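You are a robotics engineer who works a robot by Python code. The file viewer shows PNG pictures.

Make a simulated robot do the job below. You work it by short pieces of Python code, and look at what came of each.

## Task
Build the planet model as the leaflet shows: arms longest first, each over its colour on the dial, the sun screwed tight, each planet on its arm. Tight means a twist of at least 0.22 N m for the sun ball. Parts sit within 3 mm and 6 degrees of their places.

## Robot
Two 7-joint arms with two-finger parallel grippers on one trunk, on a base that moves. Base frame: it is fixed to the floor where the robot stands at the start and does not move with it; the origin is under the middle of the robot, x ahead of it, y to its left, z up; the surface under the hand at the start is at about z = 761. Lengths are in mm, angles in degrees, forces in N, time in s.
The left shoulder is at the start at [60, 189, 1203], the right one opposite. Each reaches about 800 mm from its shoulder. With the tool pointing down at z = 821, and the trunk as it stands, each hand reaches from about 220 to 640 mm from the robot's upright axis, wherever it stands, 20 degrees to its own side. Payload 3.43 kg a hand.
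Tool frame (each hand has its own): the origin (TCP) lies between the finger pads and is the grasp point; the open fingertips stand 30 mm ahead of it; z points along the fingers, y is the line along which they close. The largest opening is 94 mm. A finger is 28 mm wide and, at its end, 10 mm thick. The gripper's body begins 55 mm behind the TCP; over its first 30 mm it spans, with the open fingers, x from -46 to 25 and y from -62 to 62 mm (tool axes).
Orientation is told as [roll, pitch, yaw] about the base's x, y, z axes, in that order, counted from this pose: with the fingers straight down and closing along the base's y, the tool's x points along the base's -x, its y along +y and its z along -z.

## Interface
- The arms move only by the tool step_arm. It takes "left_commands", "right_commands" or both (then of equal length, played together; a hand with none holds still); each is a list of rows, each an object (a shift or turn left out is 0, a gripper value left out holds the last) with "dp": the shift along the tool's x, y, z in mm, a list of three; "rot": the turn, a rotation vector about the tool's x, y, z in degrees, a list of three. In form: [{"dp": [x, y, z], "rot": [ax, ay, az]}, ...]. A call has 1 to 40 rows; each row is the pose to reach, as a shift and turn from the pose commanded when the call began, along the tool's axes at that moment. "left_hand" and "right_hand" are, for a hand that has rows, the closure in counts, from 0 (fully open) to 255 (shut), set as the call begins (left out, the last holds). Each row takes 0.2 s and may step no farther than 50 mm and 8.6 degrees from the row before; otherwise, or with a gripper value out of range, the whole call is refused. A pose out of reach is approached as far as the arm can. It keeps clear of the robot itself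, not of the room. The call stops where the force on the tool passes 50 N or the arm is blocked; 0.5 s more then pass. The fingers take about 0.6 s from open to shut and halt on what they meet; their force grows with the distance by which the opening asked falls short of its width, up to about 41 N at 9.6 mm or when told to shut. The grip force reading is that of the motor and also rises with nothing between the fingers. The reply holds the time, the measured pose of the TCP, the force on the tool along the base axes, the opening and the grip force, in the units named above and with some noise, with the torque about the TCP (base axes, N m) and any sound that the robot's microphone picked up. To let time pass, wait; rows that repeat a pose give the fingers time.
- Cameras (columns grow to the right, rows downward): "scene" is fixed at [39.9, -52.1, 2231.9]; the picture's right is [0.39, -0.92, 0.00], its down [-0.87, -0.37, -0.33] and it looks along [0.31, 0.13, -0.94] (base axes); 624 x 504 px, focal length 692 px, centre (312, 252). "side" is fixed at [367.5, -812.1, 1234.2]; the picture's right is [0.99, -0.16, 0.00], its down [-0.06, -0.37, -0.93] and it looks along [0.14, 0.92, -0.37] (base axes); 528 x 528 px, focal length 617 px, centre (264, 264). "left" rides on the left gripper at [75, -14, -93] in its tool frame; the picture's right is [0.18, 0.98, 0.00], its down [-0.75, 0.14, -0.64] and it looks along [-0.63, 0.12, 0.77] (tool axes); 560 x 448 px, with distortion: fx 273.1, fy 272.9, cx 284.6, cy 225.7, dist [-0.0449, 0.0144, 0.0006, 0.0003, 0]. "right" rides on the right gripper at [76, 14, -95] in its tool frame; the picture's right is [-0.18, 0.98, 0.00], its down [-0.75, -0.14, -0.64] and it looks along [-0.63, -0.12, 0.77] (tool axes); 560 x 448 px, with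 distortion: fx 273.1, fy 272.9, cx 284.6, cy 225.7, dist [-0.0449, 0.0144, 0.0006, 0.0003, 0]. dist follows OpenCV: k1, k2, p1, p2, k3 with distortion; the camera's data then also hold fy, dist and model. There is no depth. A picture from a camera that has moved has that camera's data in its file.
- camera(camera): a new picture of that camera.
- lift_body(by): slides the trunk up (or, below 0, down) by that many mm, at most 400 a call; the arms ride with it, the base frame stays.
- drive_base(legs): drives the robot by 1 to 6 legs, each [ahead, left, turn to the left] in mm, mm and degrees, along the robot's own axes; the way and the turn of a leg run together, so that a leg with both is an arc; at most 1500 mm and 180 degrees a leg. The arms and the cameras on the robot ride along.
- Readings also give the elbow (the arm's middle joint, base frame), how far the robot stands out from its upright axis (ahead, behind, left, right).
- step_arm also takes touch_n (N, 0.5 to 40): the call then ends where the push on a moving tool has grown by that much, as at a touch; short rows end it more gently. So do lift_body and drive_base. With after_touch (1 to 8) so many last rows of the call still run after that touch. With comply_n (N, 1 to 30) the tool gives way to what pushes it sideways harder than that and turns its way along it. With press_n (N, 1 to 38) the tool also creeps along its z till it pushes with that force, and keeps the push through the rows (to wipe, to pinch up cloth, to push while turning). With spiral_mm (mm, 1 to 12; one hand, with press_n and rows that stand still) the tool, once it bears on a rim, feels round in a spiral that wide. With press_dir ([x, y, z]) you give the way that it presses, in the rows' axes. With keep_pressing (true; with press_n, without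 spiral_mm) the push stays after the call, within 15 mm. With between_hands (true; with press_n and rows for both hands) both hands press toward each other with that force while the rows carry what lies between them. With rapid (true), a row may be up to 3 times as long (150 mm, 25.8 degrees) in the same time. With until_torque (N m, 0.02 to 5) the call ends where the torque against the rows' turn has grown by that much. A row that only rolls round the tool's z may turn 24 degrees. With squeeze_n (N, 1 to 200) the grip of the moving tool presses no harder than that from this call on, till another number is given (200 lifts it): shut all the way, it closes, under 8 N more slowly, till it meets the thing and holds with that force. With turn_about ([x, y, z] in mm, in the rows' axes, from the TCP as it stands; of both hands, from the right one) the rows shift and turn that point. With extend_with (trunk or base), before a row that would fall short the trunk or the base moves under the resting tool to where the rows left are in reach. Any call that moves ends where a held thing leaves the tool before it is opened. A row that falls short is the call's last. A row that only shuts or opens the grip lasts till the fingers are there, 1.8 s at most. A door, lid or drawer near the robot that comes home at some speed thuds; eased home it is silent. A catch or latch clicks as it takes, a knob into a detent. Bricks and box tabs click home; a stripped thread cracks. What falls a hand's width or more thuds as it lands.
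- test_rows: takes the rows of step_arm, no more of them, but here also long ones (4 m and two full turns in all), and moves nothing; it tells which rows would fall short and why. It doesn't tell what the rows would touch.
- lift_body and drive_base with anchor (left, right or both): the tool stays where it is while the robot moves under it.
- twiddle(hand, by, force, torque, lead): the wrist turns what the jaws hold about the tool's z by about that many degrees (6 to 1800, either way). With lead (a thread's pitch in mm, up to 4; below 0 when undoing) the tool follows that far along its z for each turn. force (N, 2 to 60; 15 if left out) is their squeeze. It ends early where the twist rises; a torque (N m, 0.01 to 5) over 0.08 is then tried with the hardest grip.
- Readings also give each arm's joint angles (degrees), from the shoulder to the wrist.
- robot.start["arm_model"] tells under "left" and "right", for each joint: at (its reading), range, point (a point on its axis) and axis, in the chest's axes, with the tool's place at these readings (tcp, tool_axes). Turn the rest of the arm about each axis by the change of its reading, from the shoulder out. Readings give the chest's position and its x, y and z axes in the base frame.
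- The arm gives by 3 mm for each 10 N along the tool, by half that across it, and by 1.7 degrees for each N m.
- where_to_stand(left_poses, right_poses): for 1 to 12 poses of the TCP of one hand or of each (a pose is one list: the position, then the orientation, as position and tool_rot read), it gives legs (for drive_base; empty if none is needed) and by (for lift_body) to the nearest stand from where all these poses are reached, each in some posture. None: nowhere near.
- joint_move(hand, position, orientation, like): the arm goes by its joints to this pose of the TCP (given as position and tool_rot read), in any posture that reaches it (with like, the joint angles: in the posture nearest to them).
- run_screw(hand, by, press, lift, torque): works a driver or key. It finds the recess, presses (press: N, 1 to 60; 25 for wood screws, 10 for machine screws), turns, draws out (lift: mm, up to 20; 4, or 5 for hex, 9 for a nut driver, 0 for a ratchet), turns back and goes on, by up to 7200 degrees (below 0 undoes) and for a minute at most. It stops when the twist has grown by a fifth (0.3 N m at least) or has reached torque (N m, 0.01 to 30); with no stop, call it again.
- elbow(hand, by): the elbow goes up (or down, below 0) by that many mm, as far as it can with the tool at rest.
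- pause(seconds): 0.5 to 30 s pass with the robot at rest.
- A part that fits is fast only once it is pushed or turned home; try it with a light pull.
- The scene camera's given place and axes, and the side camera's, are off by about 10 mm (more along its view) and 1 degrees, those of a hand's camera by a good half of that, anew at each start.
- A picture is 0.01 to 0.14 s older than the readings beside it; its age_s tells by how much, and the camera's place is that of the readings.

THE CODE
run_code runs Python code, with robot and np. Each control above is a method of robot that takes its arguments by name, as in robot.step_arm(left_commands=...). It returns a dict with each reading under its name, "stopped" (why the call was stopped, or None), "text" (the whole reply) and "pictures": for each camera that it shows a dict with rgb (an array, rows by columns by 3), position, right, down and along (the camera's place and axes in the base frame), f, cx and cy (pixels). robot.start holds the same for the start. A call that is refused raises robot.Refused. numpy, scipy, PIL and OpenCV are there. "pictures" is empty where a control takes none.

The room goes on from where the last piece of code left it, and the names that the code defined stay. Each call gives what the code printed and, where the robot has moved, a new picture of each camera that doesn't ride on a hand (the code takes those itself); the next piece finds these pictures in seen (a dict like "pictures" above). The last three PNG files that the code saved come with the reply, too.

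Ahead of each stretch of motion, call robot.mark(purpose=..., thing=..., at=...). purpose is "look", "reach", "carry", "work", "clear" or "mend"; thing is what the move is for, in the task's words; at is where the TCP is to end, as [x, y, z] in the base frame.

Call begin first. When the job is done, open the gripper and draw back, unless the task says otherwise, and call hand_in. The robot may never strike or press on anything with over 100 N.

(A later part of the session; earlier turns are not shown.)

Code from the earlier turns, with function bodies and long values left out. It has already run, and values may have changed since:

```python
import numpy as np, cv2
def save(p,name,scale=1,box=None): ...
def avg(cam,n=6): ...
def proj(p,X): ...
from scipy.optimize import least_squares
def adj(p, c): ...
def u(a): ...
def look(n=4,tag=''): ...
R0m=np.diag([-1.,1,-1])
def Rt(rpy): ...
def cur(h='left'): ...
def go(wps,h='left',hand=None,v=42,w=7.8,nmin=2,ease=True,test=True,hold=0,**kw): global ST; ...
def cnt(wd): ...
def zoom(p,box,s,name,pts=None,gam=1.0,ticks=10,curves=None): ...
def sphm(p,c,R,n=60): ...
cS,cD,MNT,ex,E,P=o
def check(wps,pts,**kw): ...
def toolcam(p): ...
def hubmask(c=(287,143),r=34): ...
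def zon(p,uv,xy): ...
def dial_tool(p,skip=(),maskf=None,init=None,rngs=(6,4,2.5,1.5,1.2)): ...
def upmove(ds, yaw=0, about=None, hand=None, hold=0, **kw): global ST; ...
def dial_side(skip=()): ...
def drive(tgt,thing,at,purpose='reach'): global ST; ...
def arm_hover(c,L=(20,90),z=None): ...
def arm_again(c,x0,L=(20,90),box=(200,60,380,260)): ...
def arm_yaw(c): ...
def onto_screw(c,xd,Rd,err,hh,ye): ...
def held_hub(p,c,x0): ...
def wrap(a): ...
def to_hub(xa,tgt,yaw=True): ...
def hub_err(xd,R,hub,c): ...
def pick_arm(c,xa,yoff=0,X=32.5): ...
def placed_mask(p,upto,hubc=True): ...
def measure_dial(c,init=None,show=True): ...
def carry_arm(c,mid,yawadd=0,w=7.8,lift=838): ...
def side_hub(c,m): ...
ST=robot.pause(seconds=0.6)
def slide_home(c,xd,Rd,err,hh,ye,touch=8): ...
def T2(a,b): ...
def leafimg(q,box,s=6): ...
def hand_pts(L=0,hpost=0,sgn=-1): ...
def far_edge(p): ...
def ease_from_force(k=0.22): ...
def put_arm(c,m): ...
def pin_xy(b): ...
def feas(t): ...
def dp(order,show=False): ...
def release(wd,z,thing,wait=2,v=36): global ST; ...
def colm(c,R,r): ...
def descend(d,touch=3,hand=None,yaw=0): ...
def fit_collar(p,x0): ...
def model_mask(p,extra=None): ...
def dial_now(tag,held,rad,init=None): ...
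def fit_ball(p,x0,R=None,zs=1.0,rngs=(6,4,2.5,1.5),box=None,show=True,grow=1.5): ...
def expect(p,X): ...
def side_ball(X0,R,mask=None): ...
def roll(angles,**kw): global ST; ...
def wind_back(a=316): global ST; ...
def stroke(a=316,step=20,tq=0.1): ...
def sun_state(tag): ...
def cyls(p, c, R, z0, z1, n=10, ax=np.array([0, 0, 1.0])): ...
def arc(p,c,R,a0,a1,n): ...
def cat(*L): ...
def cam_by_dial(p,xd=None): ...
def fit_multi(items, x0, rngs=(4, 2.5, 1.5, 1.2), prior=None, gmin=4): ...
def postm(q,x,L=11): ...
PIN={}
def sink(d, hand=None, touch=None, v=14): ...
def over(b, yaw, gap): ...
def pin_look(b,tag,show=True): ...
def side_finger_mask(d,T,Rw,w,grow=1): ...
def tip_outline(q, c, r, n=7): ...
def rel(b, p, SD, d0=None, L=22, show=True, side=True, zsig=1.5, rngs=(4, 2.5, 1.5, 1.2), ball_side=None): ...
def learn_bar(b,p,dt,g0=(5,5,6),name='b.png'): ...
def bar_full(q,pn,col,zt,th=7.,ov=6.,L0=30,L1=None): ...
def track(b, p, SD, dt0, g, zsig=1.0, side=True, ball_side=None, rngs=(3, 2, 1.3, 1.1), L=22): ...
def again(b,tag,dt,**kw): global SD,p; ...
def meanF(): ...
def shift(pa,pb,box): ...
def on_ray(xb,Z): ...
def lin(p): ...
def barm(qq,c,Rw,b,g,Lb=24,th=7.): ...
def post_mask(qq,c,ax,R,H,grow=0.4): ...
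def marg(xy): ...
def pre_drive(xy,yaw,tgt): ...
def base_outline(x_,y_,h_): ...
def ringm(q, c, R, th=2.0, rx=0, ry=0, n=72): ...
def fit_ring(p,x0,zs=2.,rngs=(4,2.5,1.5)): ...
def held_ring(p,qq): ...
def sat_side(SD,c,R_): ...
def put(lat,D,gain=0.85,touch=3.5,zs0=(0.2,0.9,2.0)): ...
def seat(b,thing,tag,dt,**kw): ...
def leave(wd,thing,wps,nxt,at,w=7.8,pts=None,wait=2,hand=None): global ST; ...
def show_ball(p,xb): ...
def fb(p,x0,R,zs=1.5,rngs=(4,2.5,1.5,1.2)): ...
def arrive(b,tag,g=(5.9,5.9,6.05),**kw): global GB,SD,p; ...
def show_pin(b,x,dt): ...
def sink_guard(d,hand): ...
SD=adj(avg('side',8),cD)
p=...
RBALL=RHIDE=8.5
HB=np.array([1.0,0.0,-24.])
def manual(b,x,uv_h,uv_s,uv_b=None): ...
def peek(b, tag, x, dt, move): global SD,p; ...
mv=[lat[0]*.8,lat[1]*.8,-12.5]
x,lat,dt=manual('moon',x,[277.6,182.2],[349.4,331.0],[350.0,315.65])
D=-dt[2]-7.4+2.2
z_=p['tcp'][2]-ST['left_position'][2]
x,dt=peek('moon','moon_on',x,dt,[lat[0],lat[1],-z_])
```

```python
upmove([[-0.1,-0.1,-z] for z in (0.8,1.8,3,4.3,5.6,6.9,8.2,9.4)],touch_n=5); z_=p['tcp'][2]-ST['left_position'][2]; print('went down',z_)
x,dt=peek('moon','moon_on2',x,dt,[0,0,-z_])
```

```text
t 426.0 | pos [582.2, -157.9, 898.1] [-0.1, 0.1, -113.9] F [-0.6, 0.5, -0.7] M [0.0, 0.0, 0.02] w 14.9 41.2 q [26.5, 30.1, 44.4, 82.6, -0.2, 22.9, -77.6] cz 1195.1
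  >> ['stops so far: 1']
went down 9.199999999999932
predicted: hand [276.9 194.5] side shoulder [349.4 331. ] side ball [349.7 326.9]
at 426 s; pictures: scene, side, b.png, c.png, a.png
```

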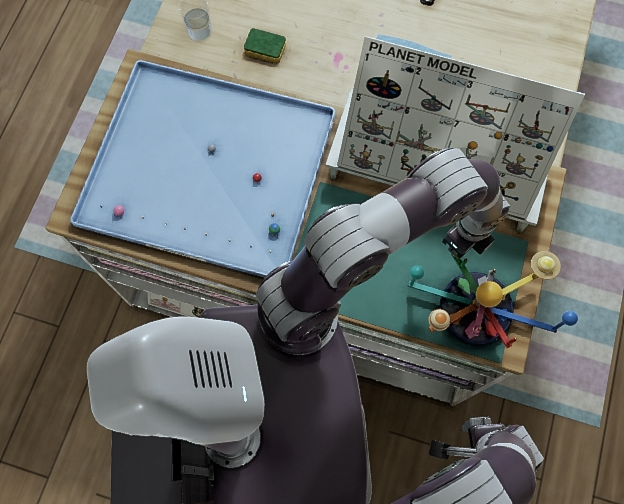

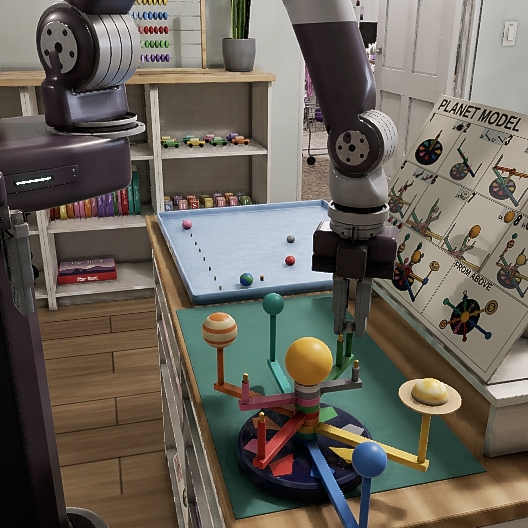

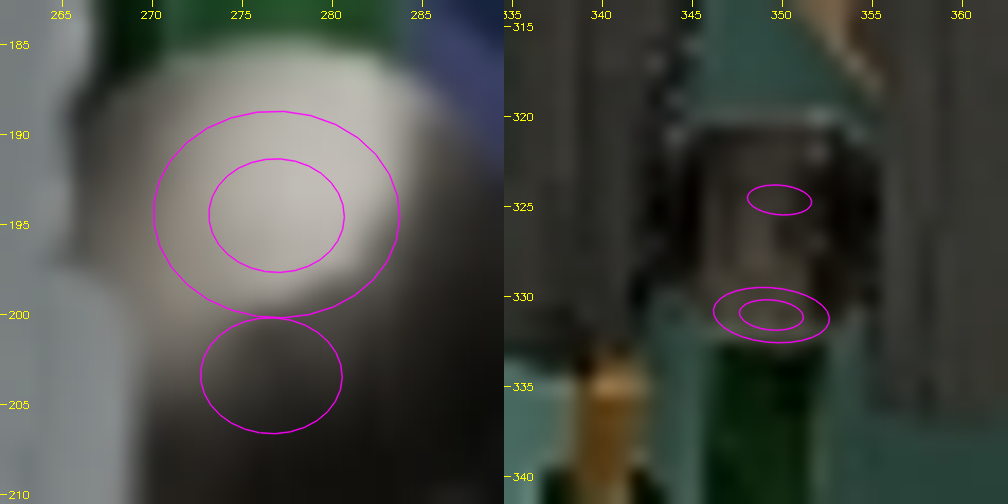

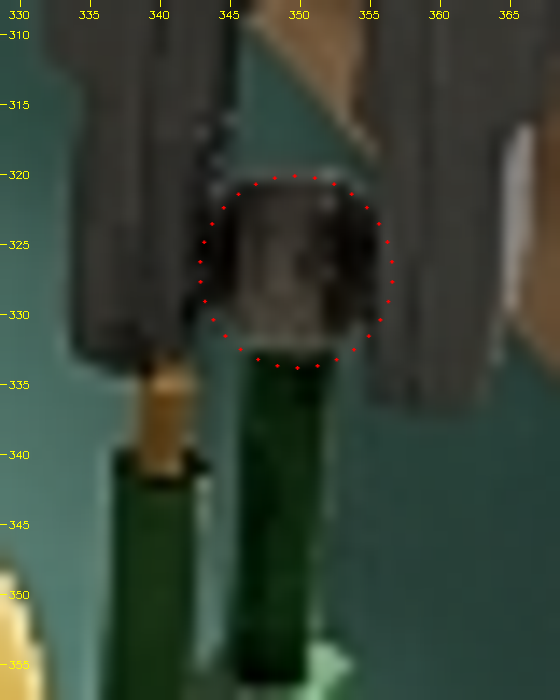

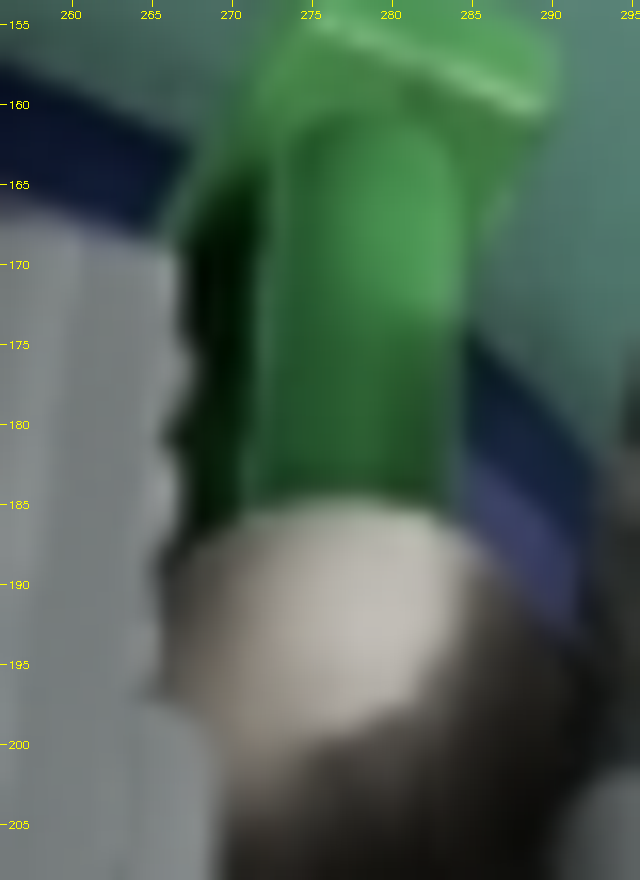

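```python
c0=cur(); robot.mark(purpose='work',thing='Moon',at=[float(a) for a in c0[:3]])
upmove([[0,0,-1.1],[0,0,-2.1]],hold=2); print(meanF()); z_=p['tcp'][2]-ST['left_position'][2]; print('went down',z_)
x,dt=peek('moon','moon_seat',x,dt,[0,0,-z_])
```

```text
t 426.8 | pos [582.5, -158.3, 897.8] [-0.2, 0.1, -114.1] F [-2.6, 1.3, 5.6] M [0.06, 0.09, -0.03] w 14.9 40.7 q [26.5, 30.6, 44.1, 82.1, -0.2, 23.3, -77.6] cz 1195.1
  >> ['stops so far: 1']
['left_mean force: [-2.02, 1.88, 6.14]']
went down 0.3000000000000682
predicted: hand [276.9 194.8] side shoulder [349.4 331. ] side ball [349.6 327.1]
at 427 s; pictures: scene, side, b.png, c.png, a.png
```

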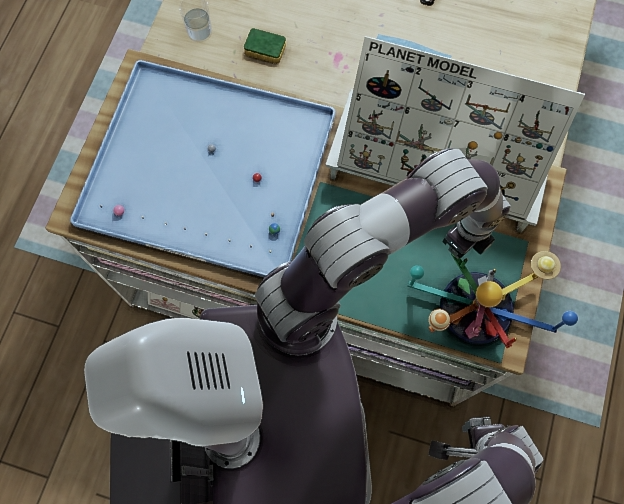

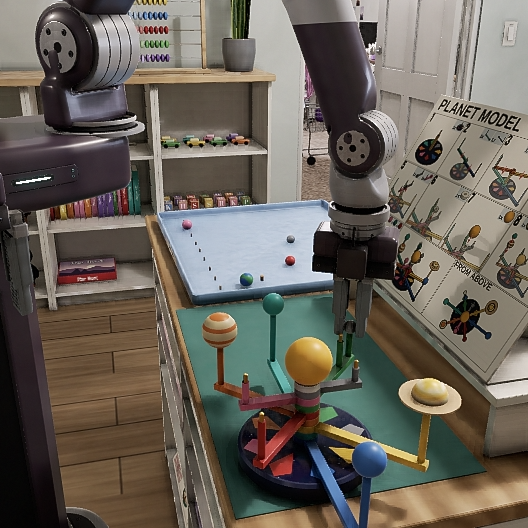

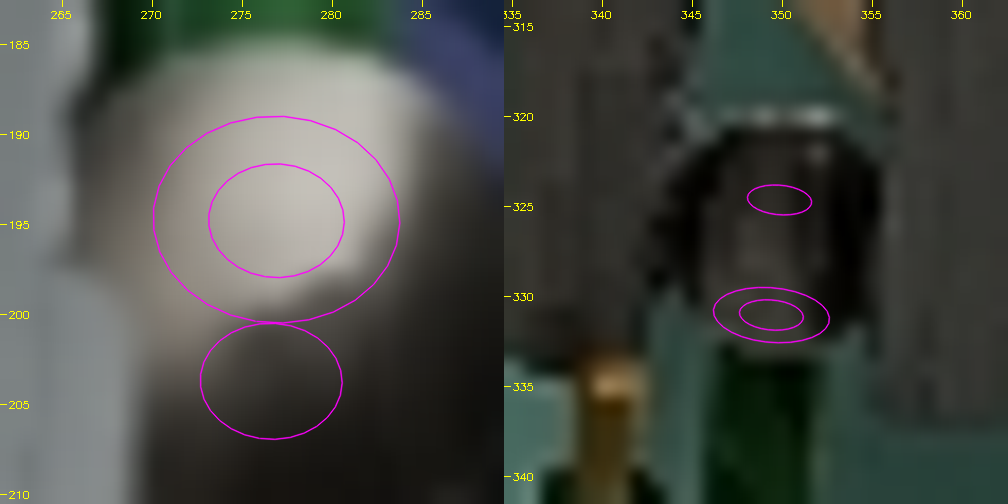

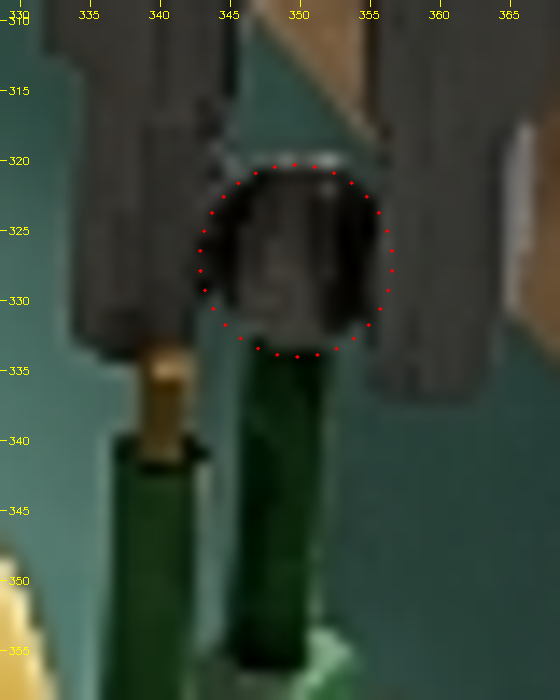

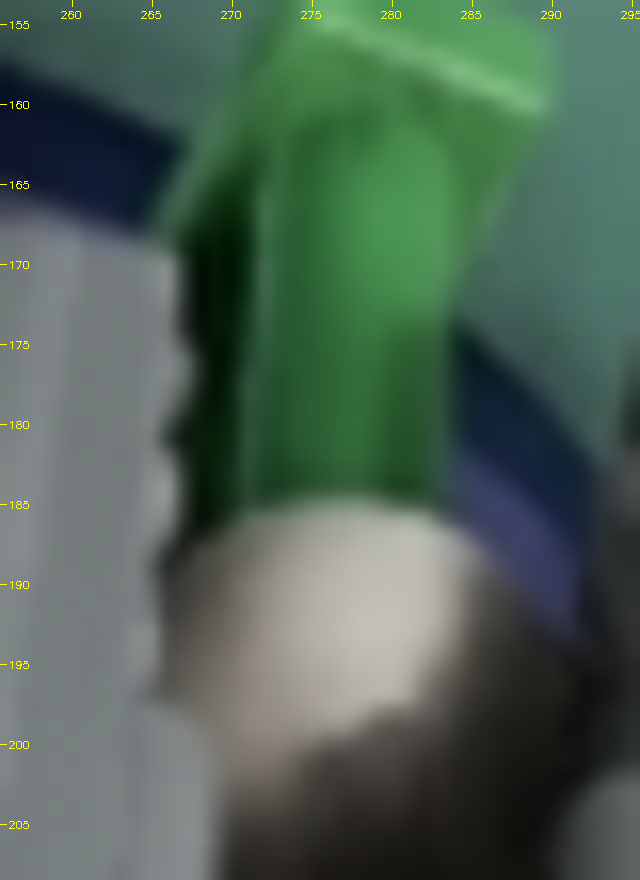

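```python
def tips(q,T,Rw,w,Zt=-31.,a=13.5,t0=0.5,t1=10.5):
    # the fingertips' lower outline and outer upright edges as seen from q
    L=[]
    for s in(-1,1):
        C=np.array([[sx*a,s*(w/2+t),Zt] for sx,t in((-1,t0),(1,t0),(1,t1),(-1,t1))])@Rw.T+T; cen=C.mean(0)
        for i in range(4):
            A,B=C[i],C[(i+1)%4]; m=(A+B)/2; nrm=m-cen
            if (q['position']-m)@nrm>0:
                n=int(np.linalg.norm(B-A)/2.2); t=np.linspace(.25,.75,n)[:,None] if n<6 else np.linspace(.12,.88,n)[:,None]; Pn=A+t*(B-A); L.append((Pn,Pn+0.01*(B-A)))
    return cat(*L)
Rw=Rt(p['rot'])@R0m; Bw=np.array([582.6,-158.6,0]); 
zb=least_squares(lambda z:proj(SD,np.r_[Bw[:2],z])[1:]-[326.8],[877.]).x[0]; T=np.r_[Bw[:2],zb]-Rw@HB; print('ball z',zb,'T',T,p['tcp'])
c_=proj(SD,np.r_[Bw[:2],zb]); zoom(SD,(int(c_[0]-22),int(c_[1]-18),int(c_[0]+22),int(c_[1]+18)),20,'a.png',ticks=5,pts=proj(SD,tips(SD,T,Rw,p['w'])[0]),gam=0.75)
SD_moon=SD; p_moon=p
```

```text
ball z 876.511160645209 T [ 583.07 -157.76  900.51] [ 582.5 -158.3  897.8]
at 427 s; pictures: a.png
```

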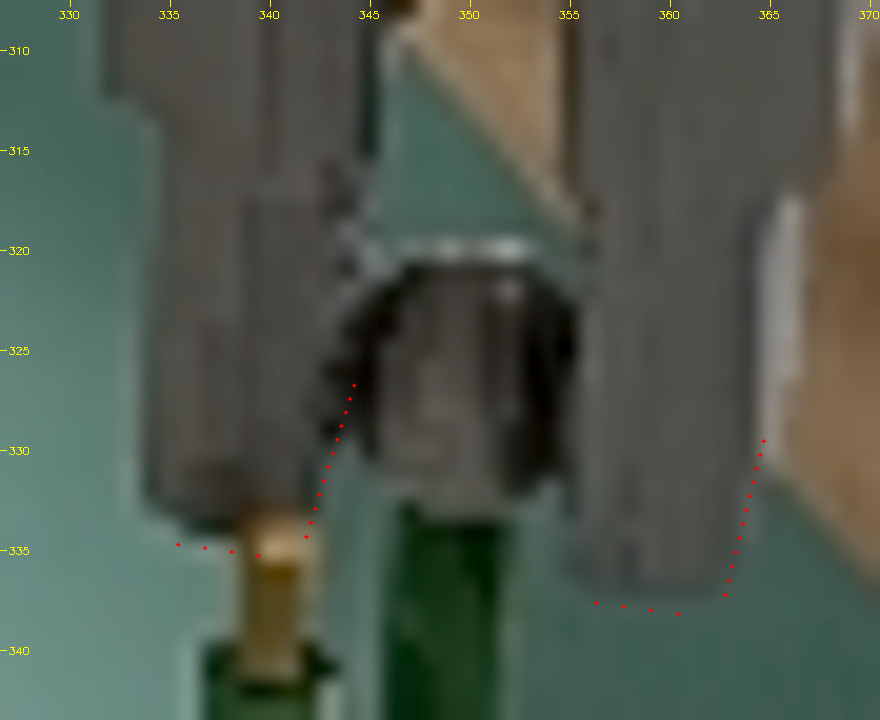

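```python
Me=P['mercury']; c0=cur()
wps=[[c0[0],c0[1],938,0,0,c0[5]],[572,80,930,0,0,-92],[600,330,870,0,0,-62],[Me[0],Me[1],829,0,0,-52]]
leave(29,'Moon',wps,'Mercury',[Me[0],Me[1],796])
p=look(6,'mer_hover'); X=expect(p,Me); print(X)
xb=fit_ball(lin(p),[*X,8.5],rngs=(7,4,2.5,1.5),show=False); save(p,'b.png',2); show_ball(p,xb)
SD=adj(avg('side',6),cD); zoom(SD,(300,290,390,390),8,'c.png',ticks=0)
```

```text
rows 18 leaflet clearance 42 at [581.84 212.68 905.36   0.     0.   -75.86] radius 300.0 519.0
t 428.3 | pos [581.4, -158.8, 937.4] [0.1, -0.1, -114.0] F [0.2, -0.5, 0.7] M [-0.03, -0.01, -0.01] w 28.7 0.0 q [26.5, 24.5, 42.8, 85.9, 0.4, 26.5, -78.2] cz 1193.6
  >> ['stops so far: 1']
t 432.9 | pos [632.7, 445.5, 826.9] [0.0, -0.3, -52.2] F [-0.1, 0.0, 0.4] M [0.02, 0.02, 0.02] w 28.7 0.0 q [109.5, 70.9, 21.8, 43.4, 0.5, 43.8, -99.3] cz 1194.3
  >> ['stops so far: 1']
[ -2.06  -3.49 -53.59]
ball [ -1.37  -2.4  -53.59   9.36] (0.08, 80, 90)
at 433 s; pictures: scene, side, b.png, a.png, c.png
```

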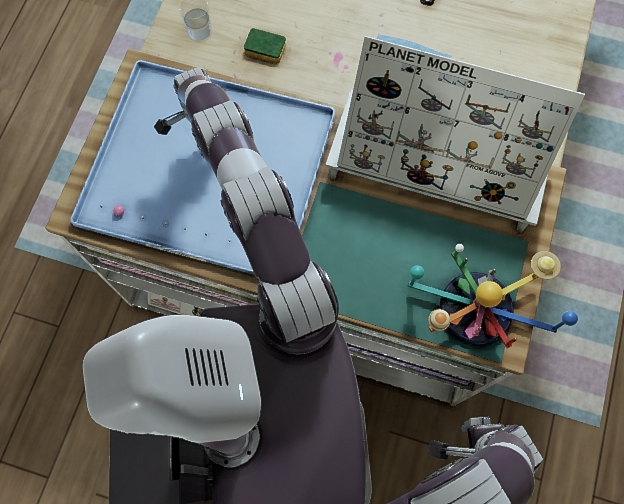

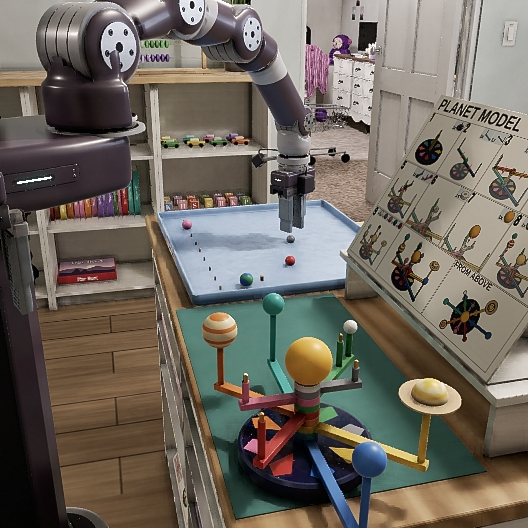

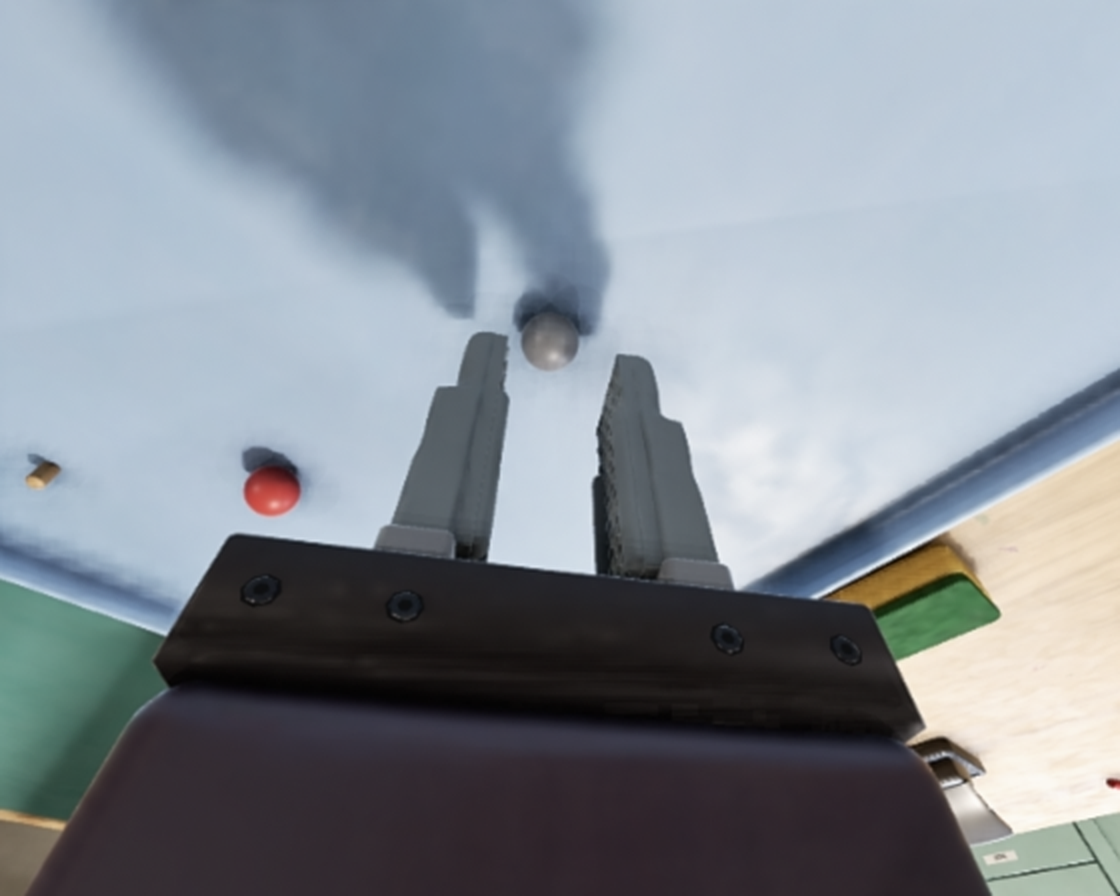

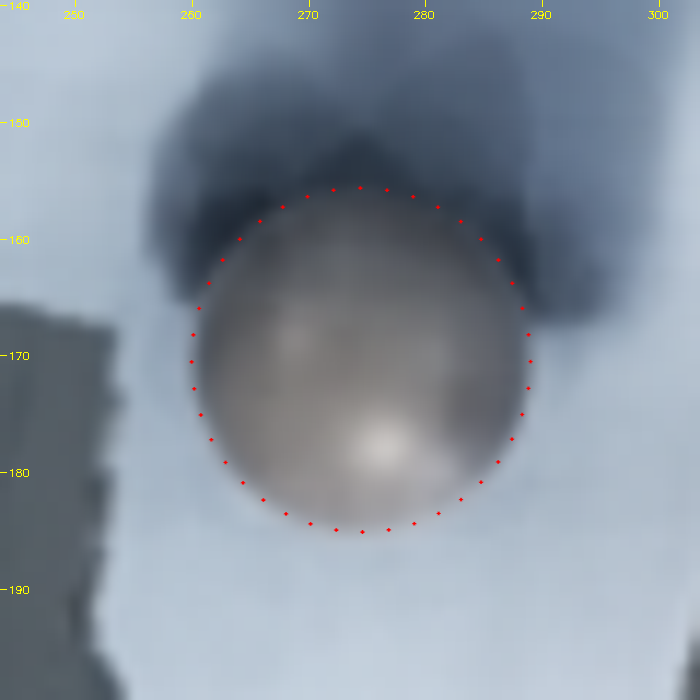

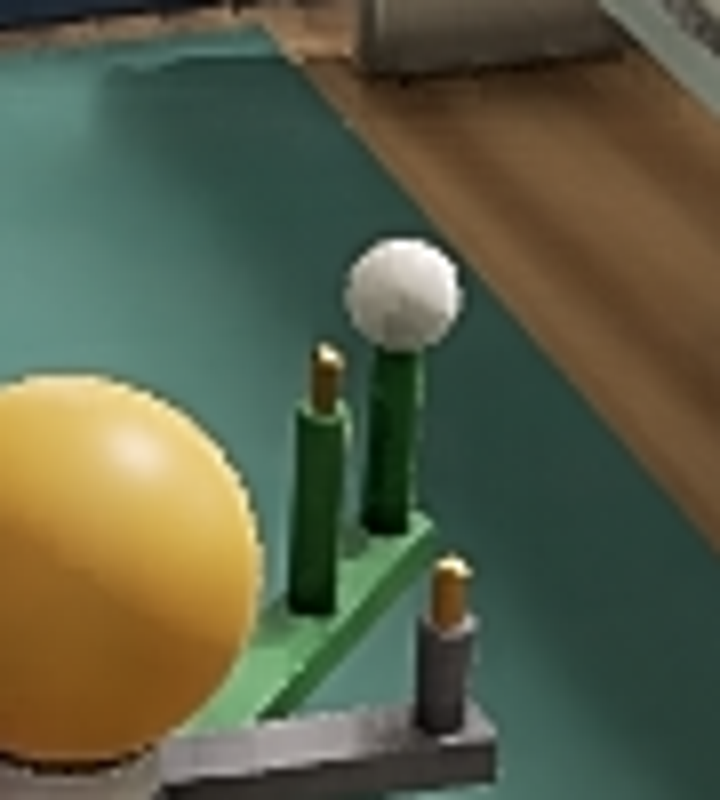

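```python
sink_guard([xb[0]*.7,xb[1]*.75,-30.3],cnt(28))
p=look(6,'mer_low'); xb=fb(p,[0,0,xb[2]+30.3],9.45,zs=1.0)
```

```text
t 434.8 | pos [628.9, 446.0, 796.7] [0.2, -0.3, -52.1] F [-0.3, -0.4, -0.2] M [-0.01, -0.01, -0.02] w 28.7 0.1 q [109.7, 76.4, 20.6, 40.1, 0.5, 42.8, -99.6] cz 1194.3
  >> ['stops so far: 1']
ball [  0.91   0.16 -24.8    9.45] (0.14, 82, 90)
at 435 s; pictures: scene, side, a.png
```

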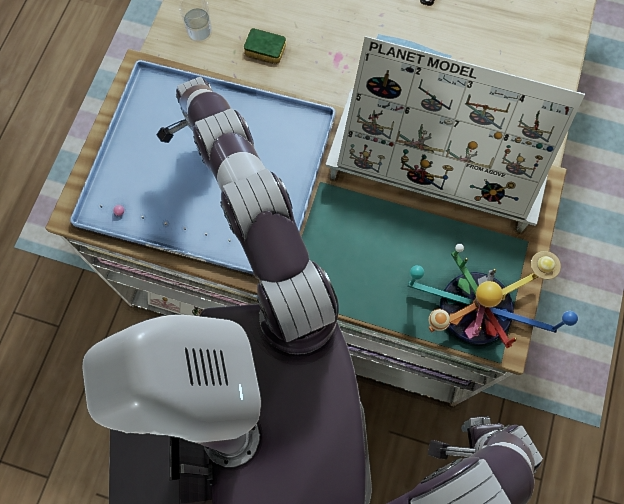

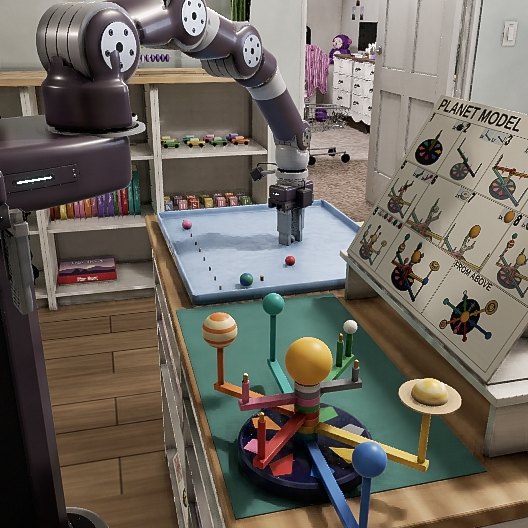

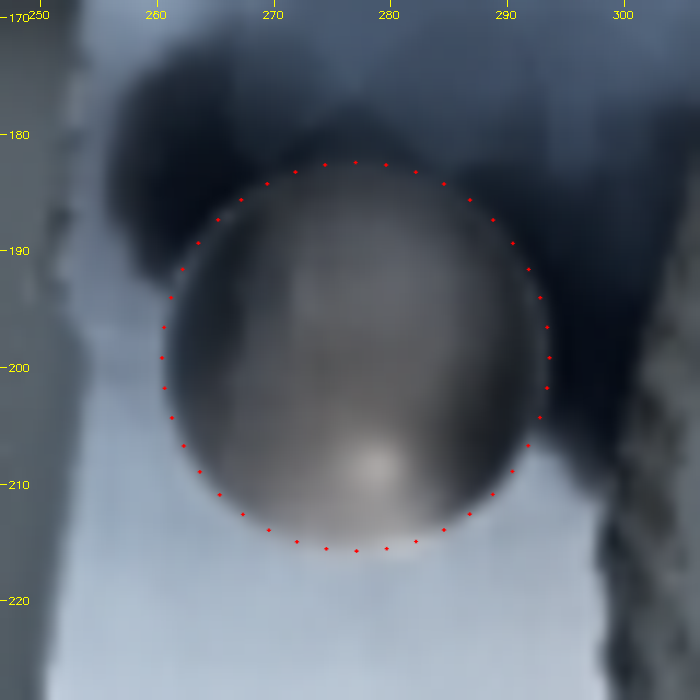

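```python
upmove([[0,0,0]],hand=255)
p=look(6,'mer_held'); RBALL=RHIDE=9.5; xb=fb(p,[xb[0],0,xb[2]],RBALL,zs=1.,rngs=(2.5,1.5,1.2)); HB=on_ray(xb,-23.6); print(HB)
assert 15.5<ST['left_width']<19
c0=cur(); e_=over('mercury',-153,15)
robot.mark(purpose='carry',thing='Mercury',at=[e_[0],e_[1],float(e_[2]-27)])
wps=[[c0[0]-1,c0[1]-2,830,0,0,-53],[590,290,890,0,0,-72],[562,60,938,0,0,-105],[570,-160,945,0,0,-143],e_]
assert check(wps,hand_pts())>25
go(wps)
def first_look(b,tag):
    global p,SD
    p=look(6,tag); SD=adj(avg('side',6),cD); Rw=Rt(p['rot'])@R0m
    a=fit_ball(lin(p),[*HB,RBALL],rngs=(2.5,1.5,1.2),show=False); print('held before',HB.round(2))
    Tw=p['tcp']+[0.6,-0.8,2.8]; d=PIN[b][:3]-(Tw+Rw@HB); y=np.r_[PIN[b][:3],d,10,RBALL]; d2=Rw.T@d; show_pin(b,y,d2); qq=toolcam(p); c_=proj(SD,y[:3]-d)
    print('by reading',d2.round(1),'predicted: hand',proj(qq,HB+d2).round(1),'side shoulder',proj(SD,y[:3]).round(1),'side ball',c_.round(1))
    zoom(SD,(int(c_[0]-25),int(c_[1]-18),int(c_[0]+25),int(c_[1]+40)),14,'c.png',ticks=5,pts=np.r_[proj(SD,sphm(SD,y[:3]-d,RBALL,30)[0]),proj(SD,tips(SD,Tw,Rw,p['w'],-30.3)[0])],gam=0.8)
    c_=proj(qq,HB); zoom(p,(int(c_[0]-35),int(c_[1]-60),int(c_[0]+35),int(c_[1]+25)),11,'a.png',pts=proj(qq,sphm(qq,HB,RBALL,30)[0])); return y,d2
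x,dt=first_look('mercury','mer_over')
```

```text
t 435.4 | pos [628.8, 446.4, 796.6] [0.1, -0.3, -52.1] F [0.5, -0.8, 1.0] M [0.01, 0.02, -0.02] w 17.0 41.7 q [109.7, 76.6, 20.5, 40.0, 0.5, 42.9, -99.6] cz 1194.3
  >> ['stops so far: 1']
ball [  0.9    0.26 -24.2    9.5 ] (0.09, 40, 90)
[  0.49   0.2  -23.6 ]
rows 20 leaflet clearance 46 at [576.65 211.19 911.59   0.     0.   -82.67] radius 290.0 520.0
t 440.4 | pos [566.1, -240.0, 923.5] [-0.3, -0.2, -152.7] F [0.5, -0.2, -0.1] M [0.01, -0.01, -0.01] w 17.0 41.3 q [16.1, 34.5, 36.9, 77.1, 0.2, 31.7, -106.4] cz 1195.0
  >> ['stops so far: 1']
ball [  0.68  -0.02 -23.6    9.48] (0.36, 27, 90)
held before [  0.49   0.2  -23.6 ]
by reading [  0.7  -0.1 -31.7] predicted: hand [277.7 173.3] side shoulder [355.3 366.7] side ball [357.9 341.9]
at 440 s; pictures: scene, side, b.png, c.png, a.png
```

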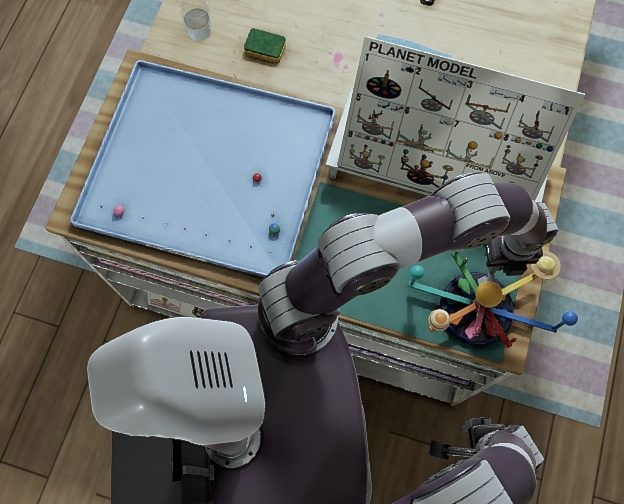

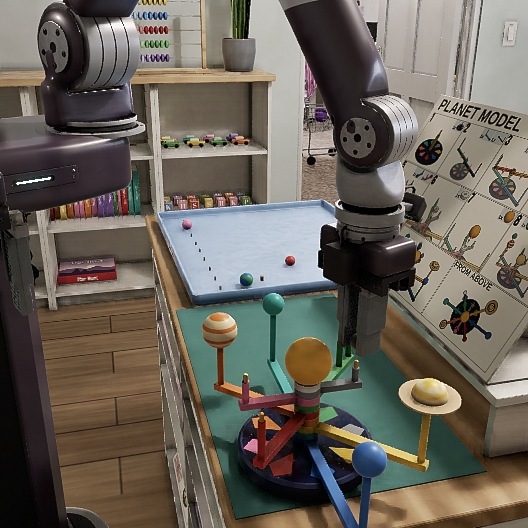

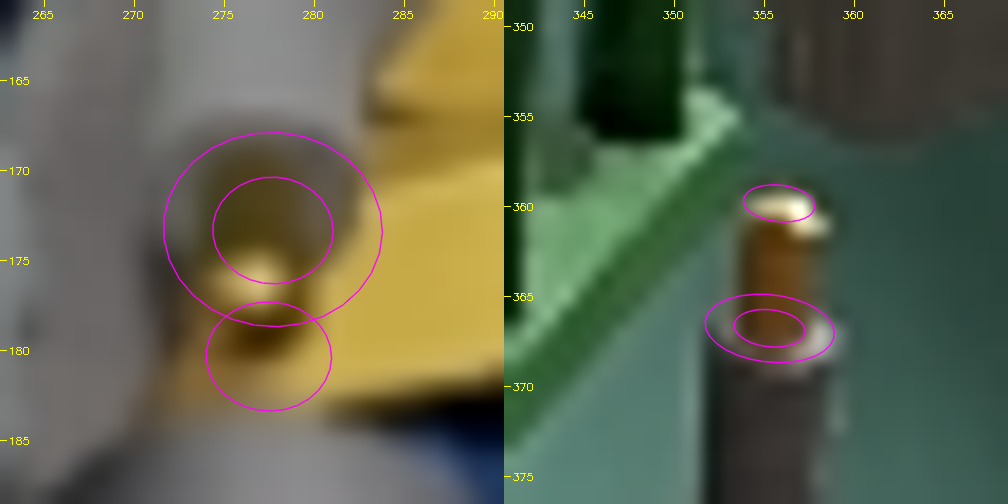

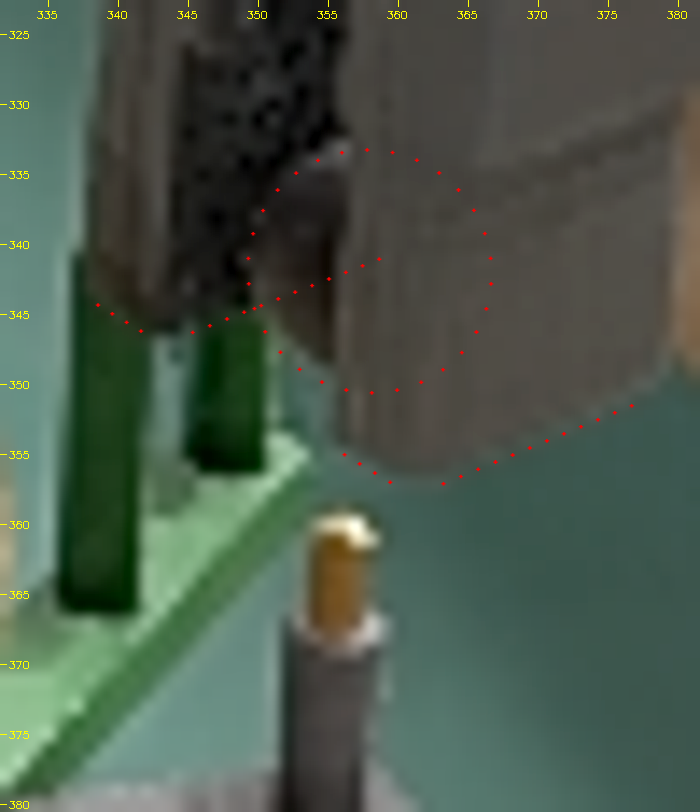

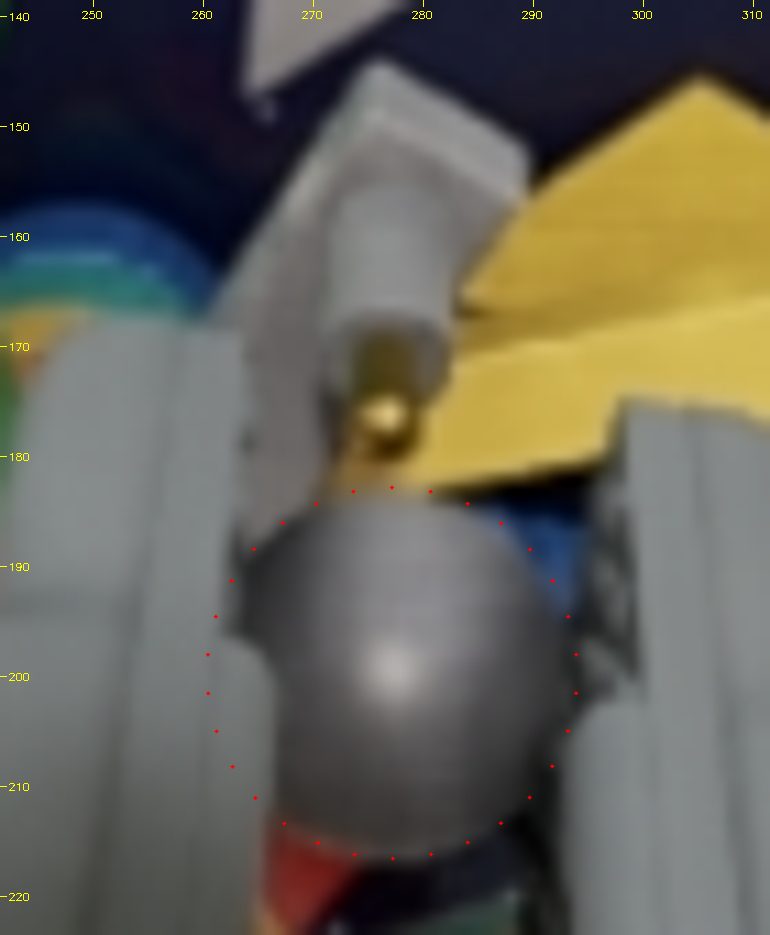

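```python
HB=np.array([0.55,0.0,-23.6])
x,lat,dt=manual('mercury',x,[276.8,171.4],[355.4,367.2],[357.9,341.6])
PIN['mercury'][:3]=x[:3]; PIN['mercury'][3]=x[2]+10
gap=-dt[2]-10-RBALL; print(gap)
mv=[lat[0]*.8,lat[1]*.8,-(gap-2.5)]; sink(mv,v=8)
def peek(b,tag,x,dt,move):
    global p,SD
    p=look(6,tag); SD=adj(avg('side',6),cD); Rw=Rt(p['rot'])@R0m; d2=dt-np.array(move); y=x.copy(); y[3:6]=Rw@d2
    show_pin(b,y,d2); qq=toolcam(p); c_=proj(SD,y[:3]-y[3:6])
    print('offset if as meant',d2.round(2),'predicted: hand',proj(qq,HB+d2).round(1),'side shoulder',proj(SD,y[:3]).round(1),'side ball',c_.round(1))
    zoom(SD,(int(c_[0]-25),int(c_[1]-18),int(c_[0]+25),int(c_[1]+32)),14,'c.png',ticks=5,pts=np.r_[proj(SD,sphm(SD,y[:3]-y[3:6],RBALL,30)[0]),proj(SD,tips(SD,y[:3]-y[3:6]-Rw@HB,Rw,p['w'],-30.3)[0])],gam=0.8)
    c_=proj(qq,HB+d2); zoom(p,(int(c_[0]-20),int(c_[1]-40),int(c_[0]+20),int(c_[1]+15)),14,'a.png',ticks=5); return y,d2
x,dt=peek('mercury','mer_near',x,dt,mv)
```

```text
pin [ 565.52 -241.29  870.39] offset base [ -0.56   0.58 -33.06] tool [ 0.23 -0.77] res [ 0.01 -0.   -0.01 -0.01  0.03  0.01 -0.  ]
13.561155866370385
t 441.4 | pos [564.5, -240.4, 912.6] [-0.2, -0.2, -152.7] F [-0.3, -0.4, -0.2] M [-0.01, -0.02, -0.05] w 17.0 41.0 q [16.1, 36.1, 37.3, 76.3, 0.2, 30.4, -106.3] cz 1195.0
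  >> ['stops so far: 1']
offset if as meant [ -0.07   0.02 -22.  ] predicted: hand [277.5 179.8] side shoulder [355.4 367.2] side ball [356.7 350.1]
at 441 s; pictures: scene, side, b.png, c.png, a.png
```

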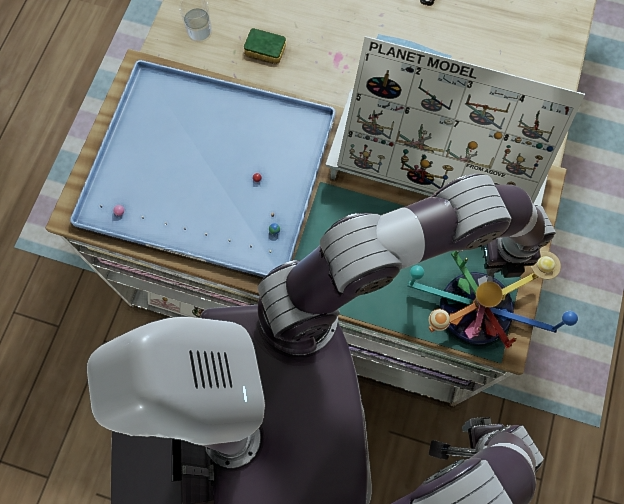

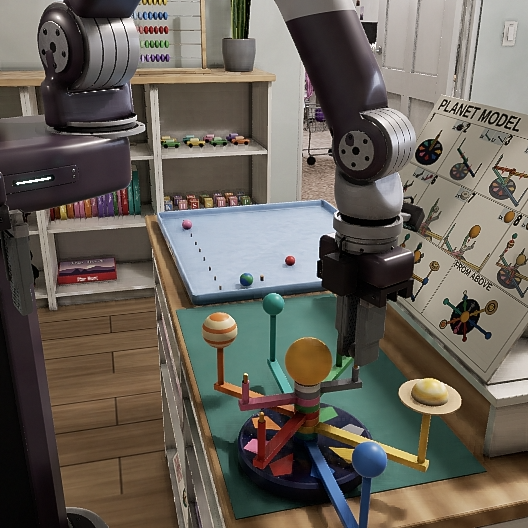

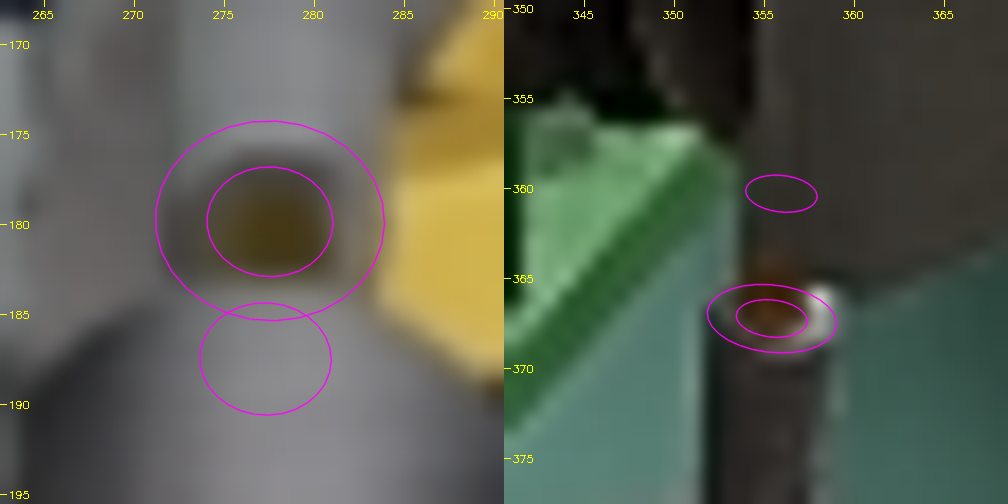

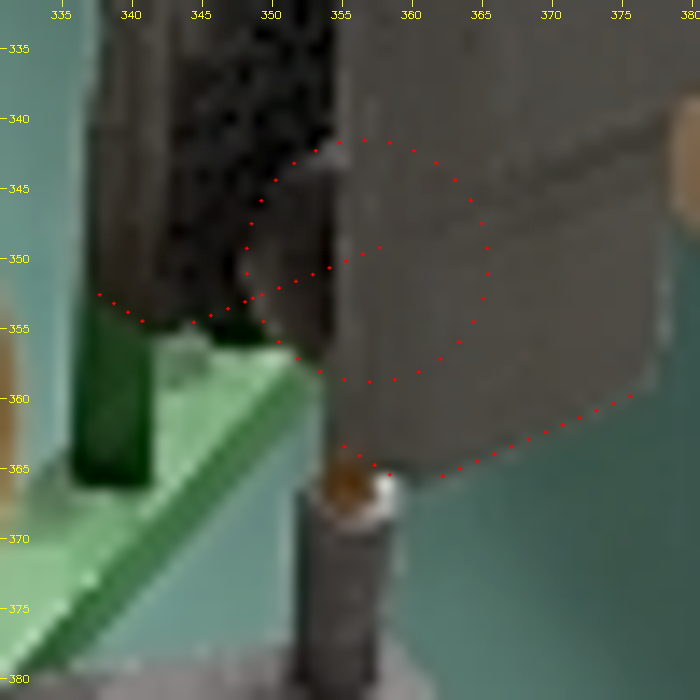

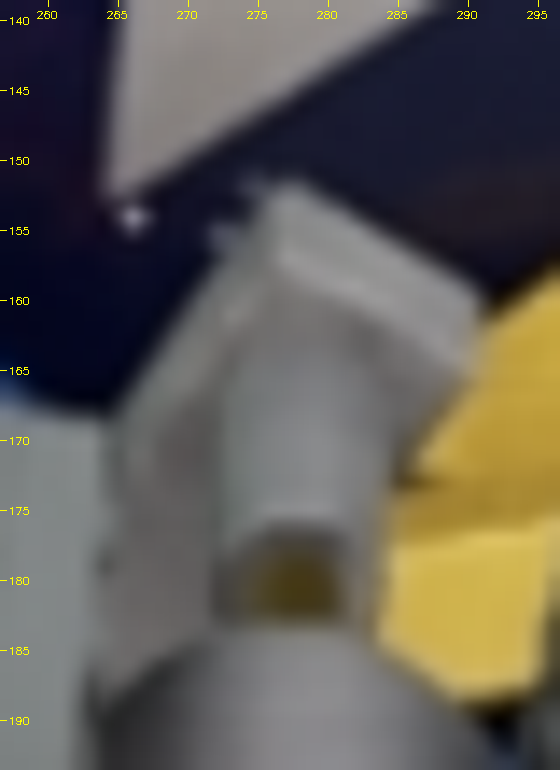

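```python
x,lat,dt=manual('mercury',x,[277.9,180.7],[355.4,367.2],[356.3,350.1])
assert np.hypot(*lat[:2])<1.5
D=-dt[2]-7.2+2.0; put(lat,D,gain=0.8,touch=4.5); z_=p['tcp'][2]-ST['left_position'][2]; print('went down',z_,'of',D)
x,dt=peek('mercury','mer_on',x,dt,[lat[0],lat[1],-z_])
```

```text
pin [ 565.45 -241.29  870.43] offset base [ -0.21  -0.42 -21.7 ] tool [0.38 0.28] res [ 0.02 -0.01 -0.05 -0.02  0.12  0.02 -0.  ]
t 444.1 | pos [566.8, -239.6, 899.2] [-0.2, -0.1, -152.8] F [-0.2, -1.5, 2.4] M [-0.02, -0.01, 0.0] w 17.0 41.0 q [16.2, 38.1, 37.6, 75.2, 0.3, 29.2, -106.5] cz 1195.0
  >> ['stops so far: 1']
went down 13.399999999999977 of 16.500360108492433
offset if as meant [-0.08  0.08 -8.3 ] predicted: hand [277.2 191.7] side shoulder [355.3 367.2] side ball [355.7 360.8]
at 444 s; pictures: scene, side, b.png, c.png, a.png
```

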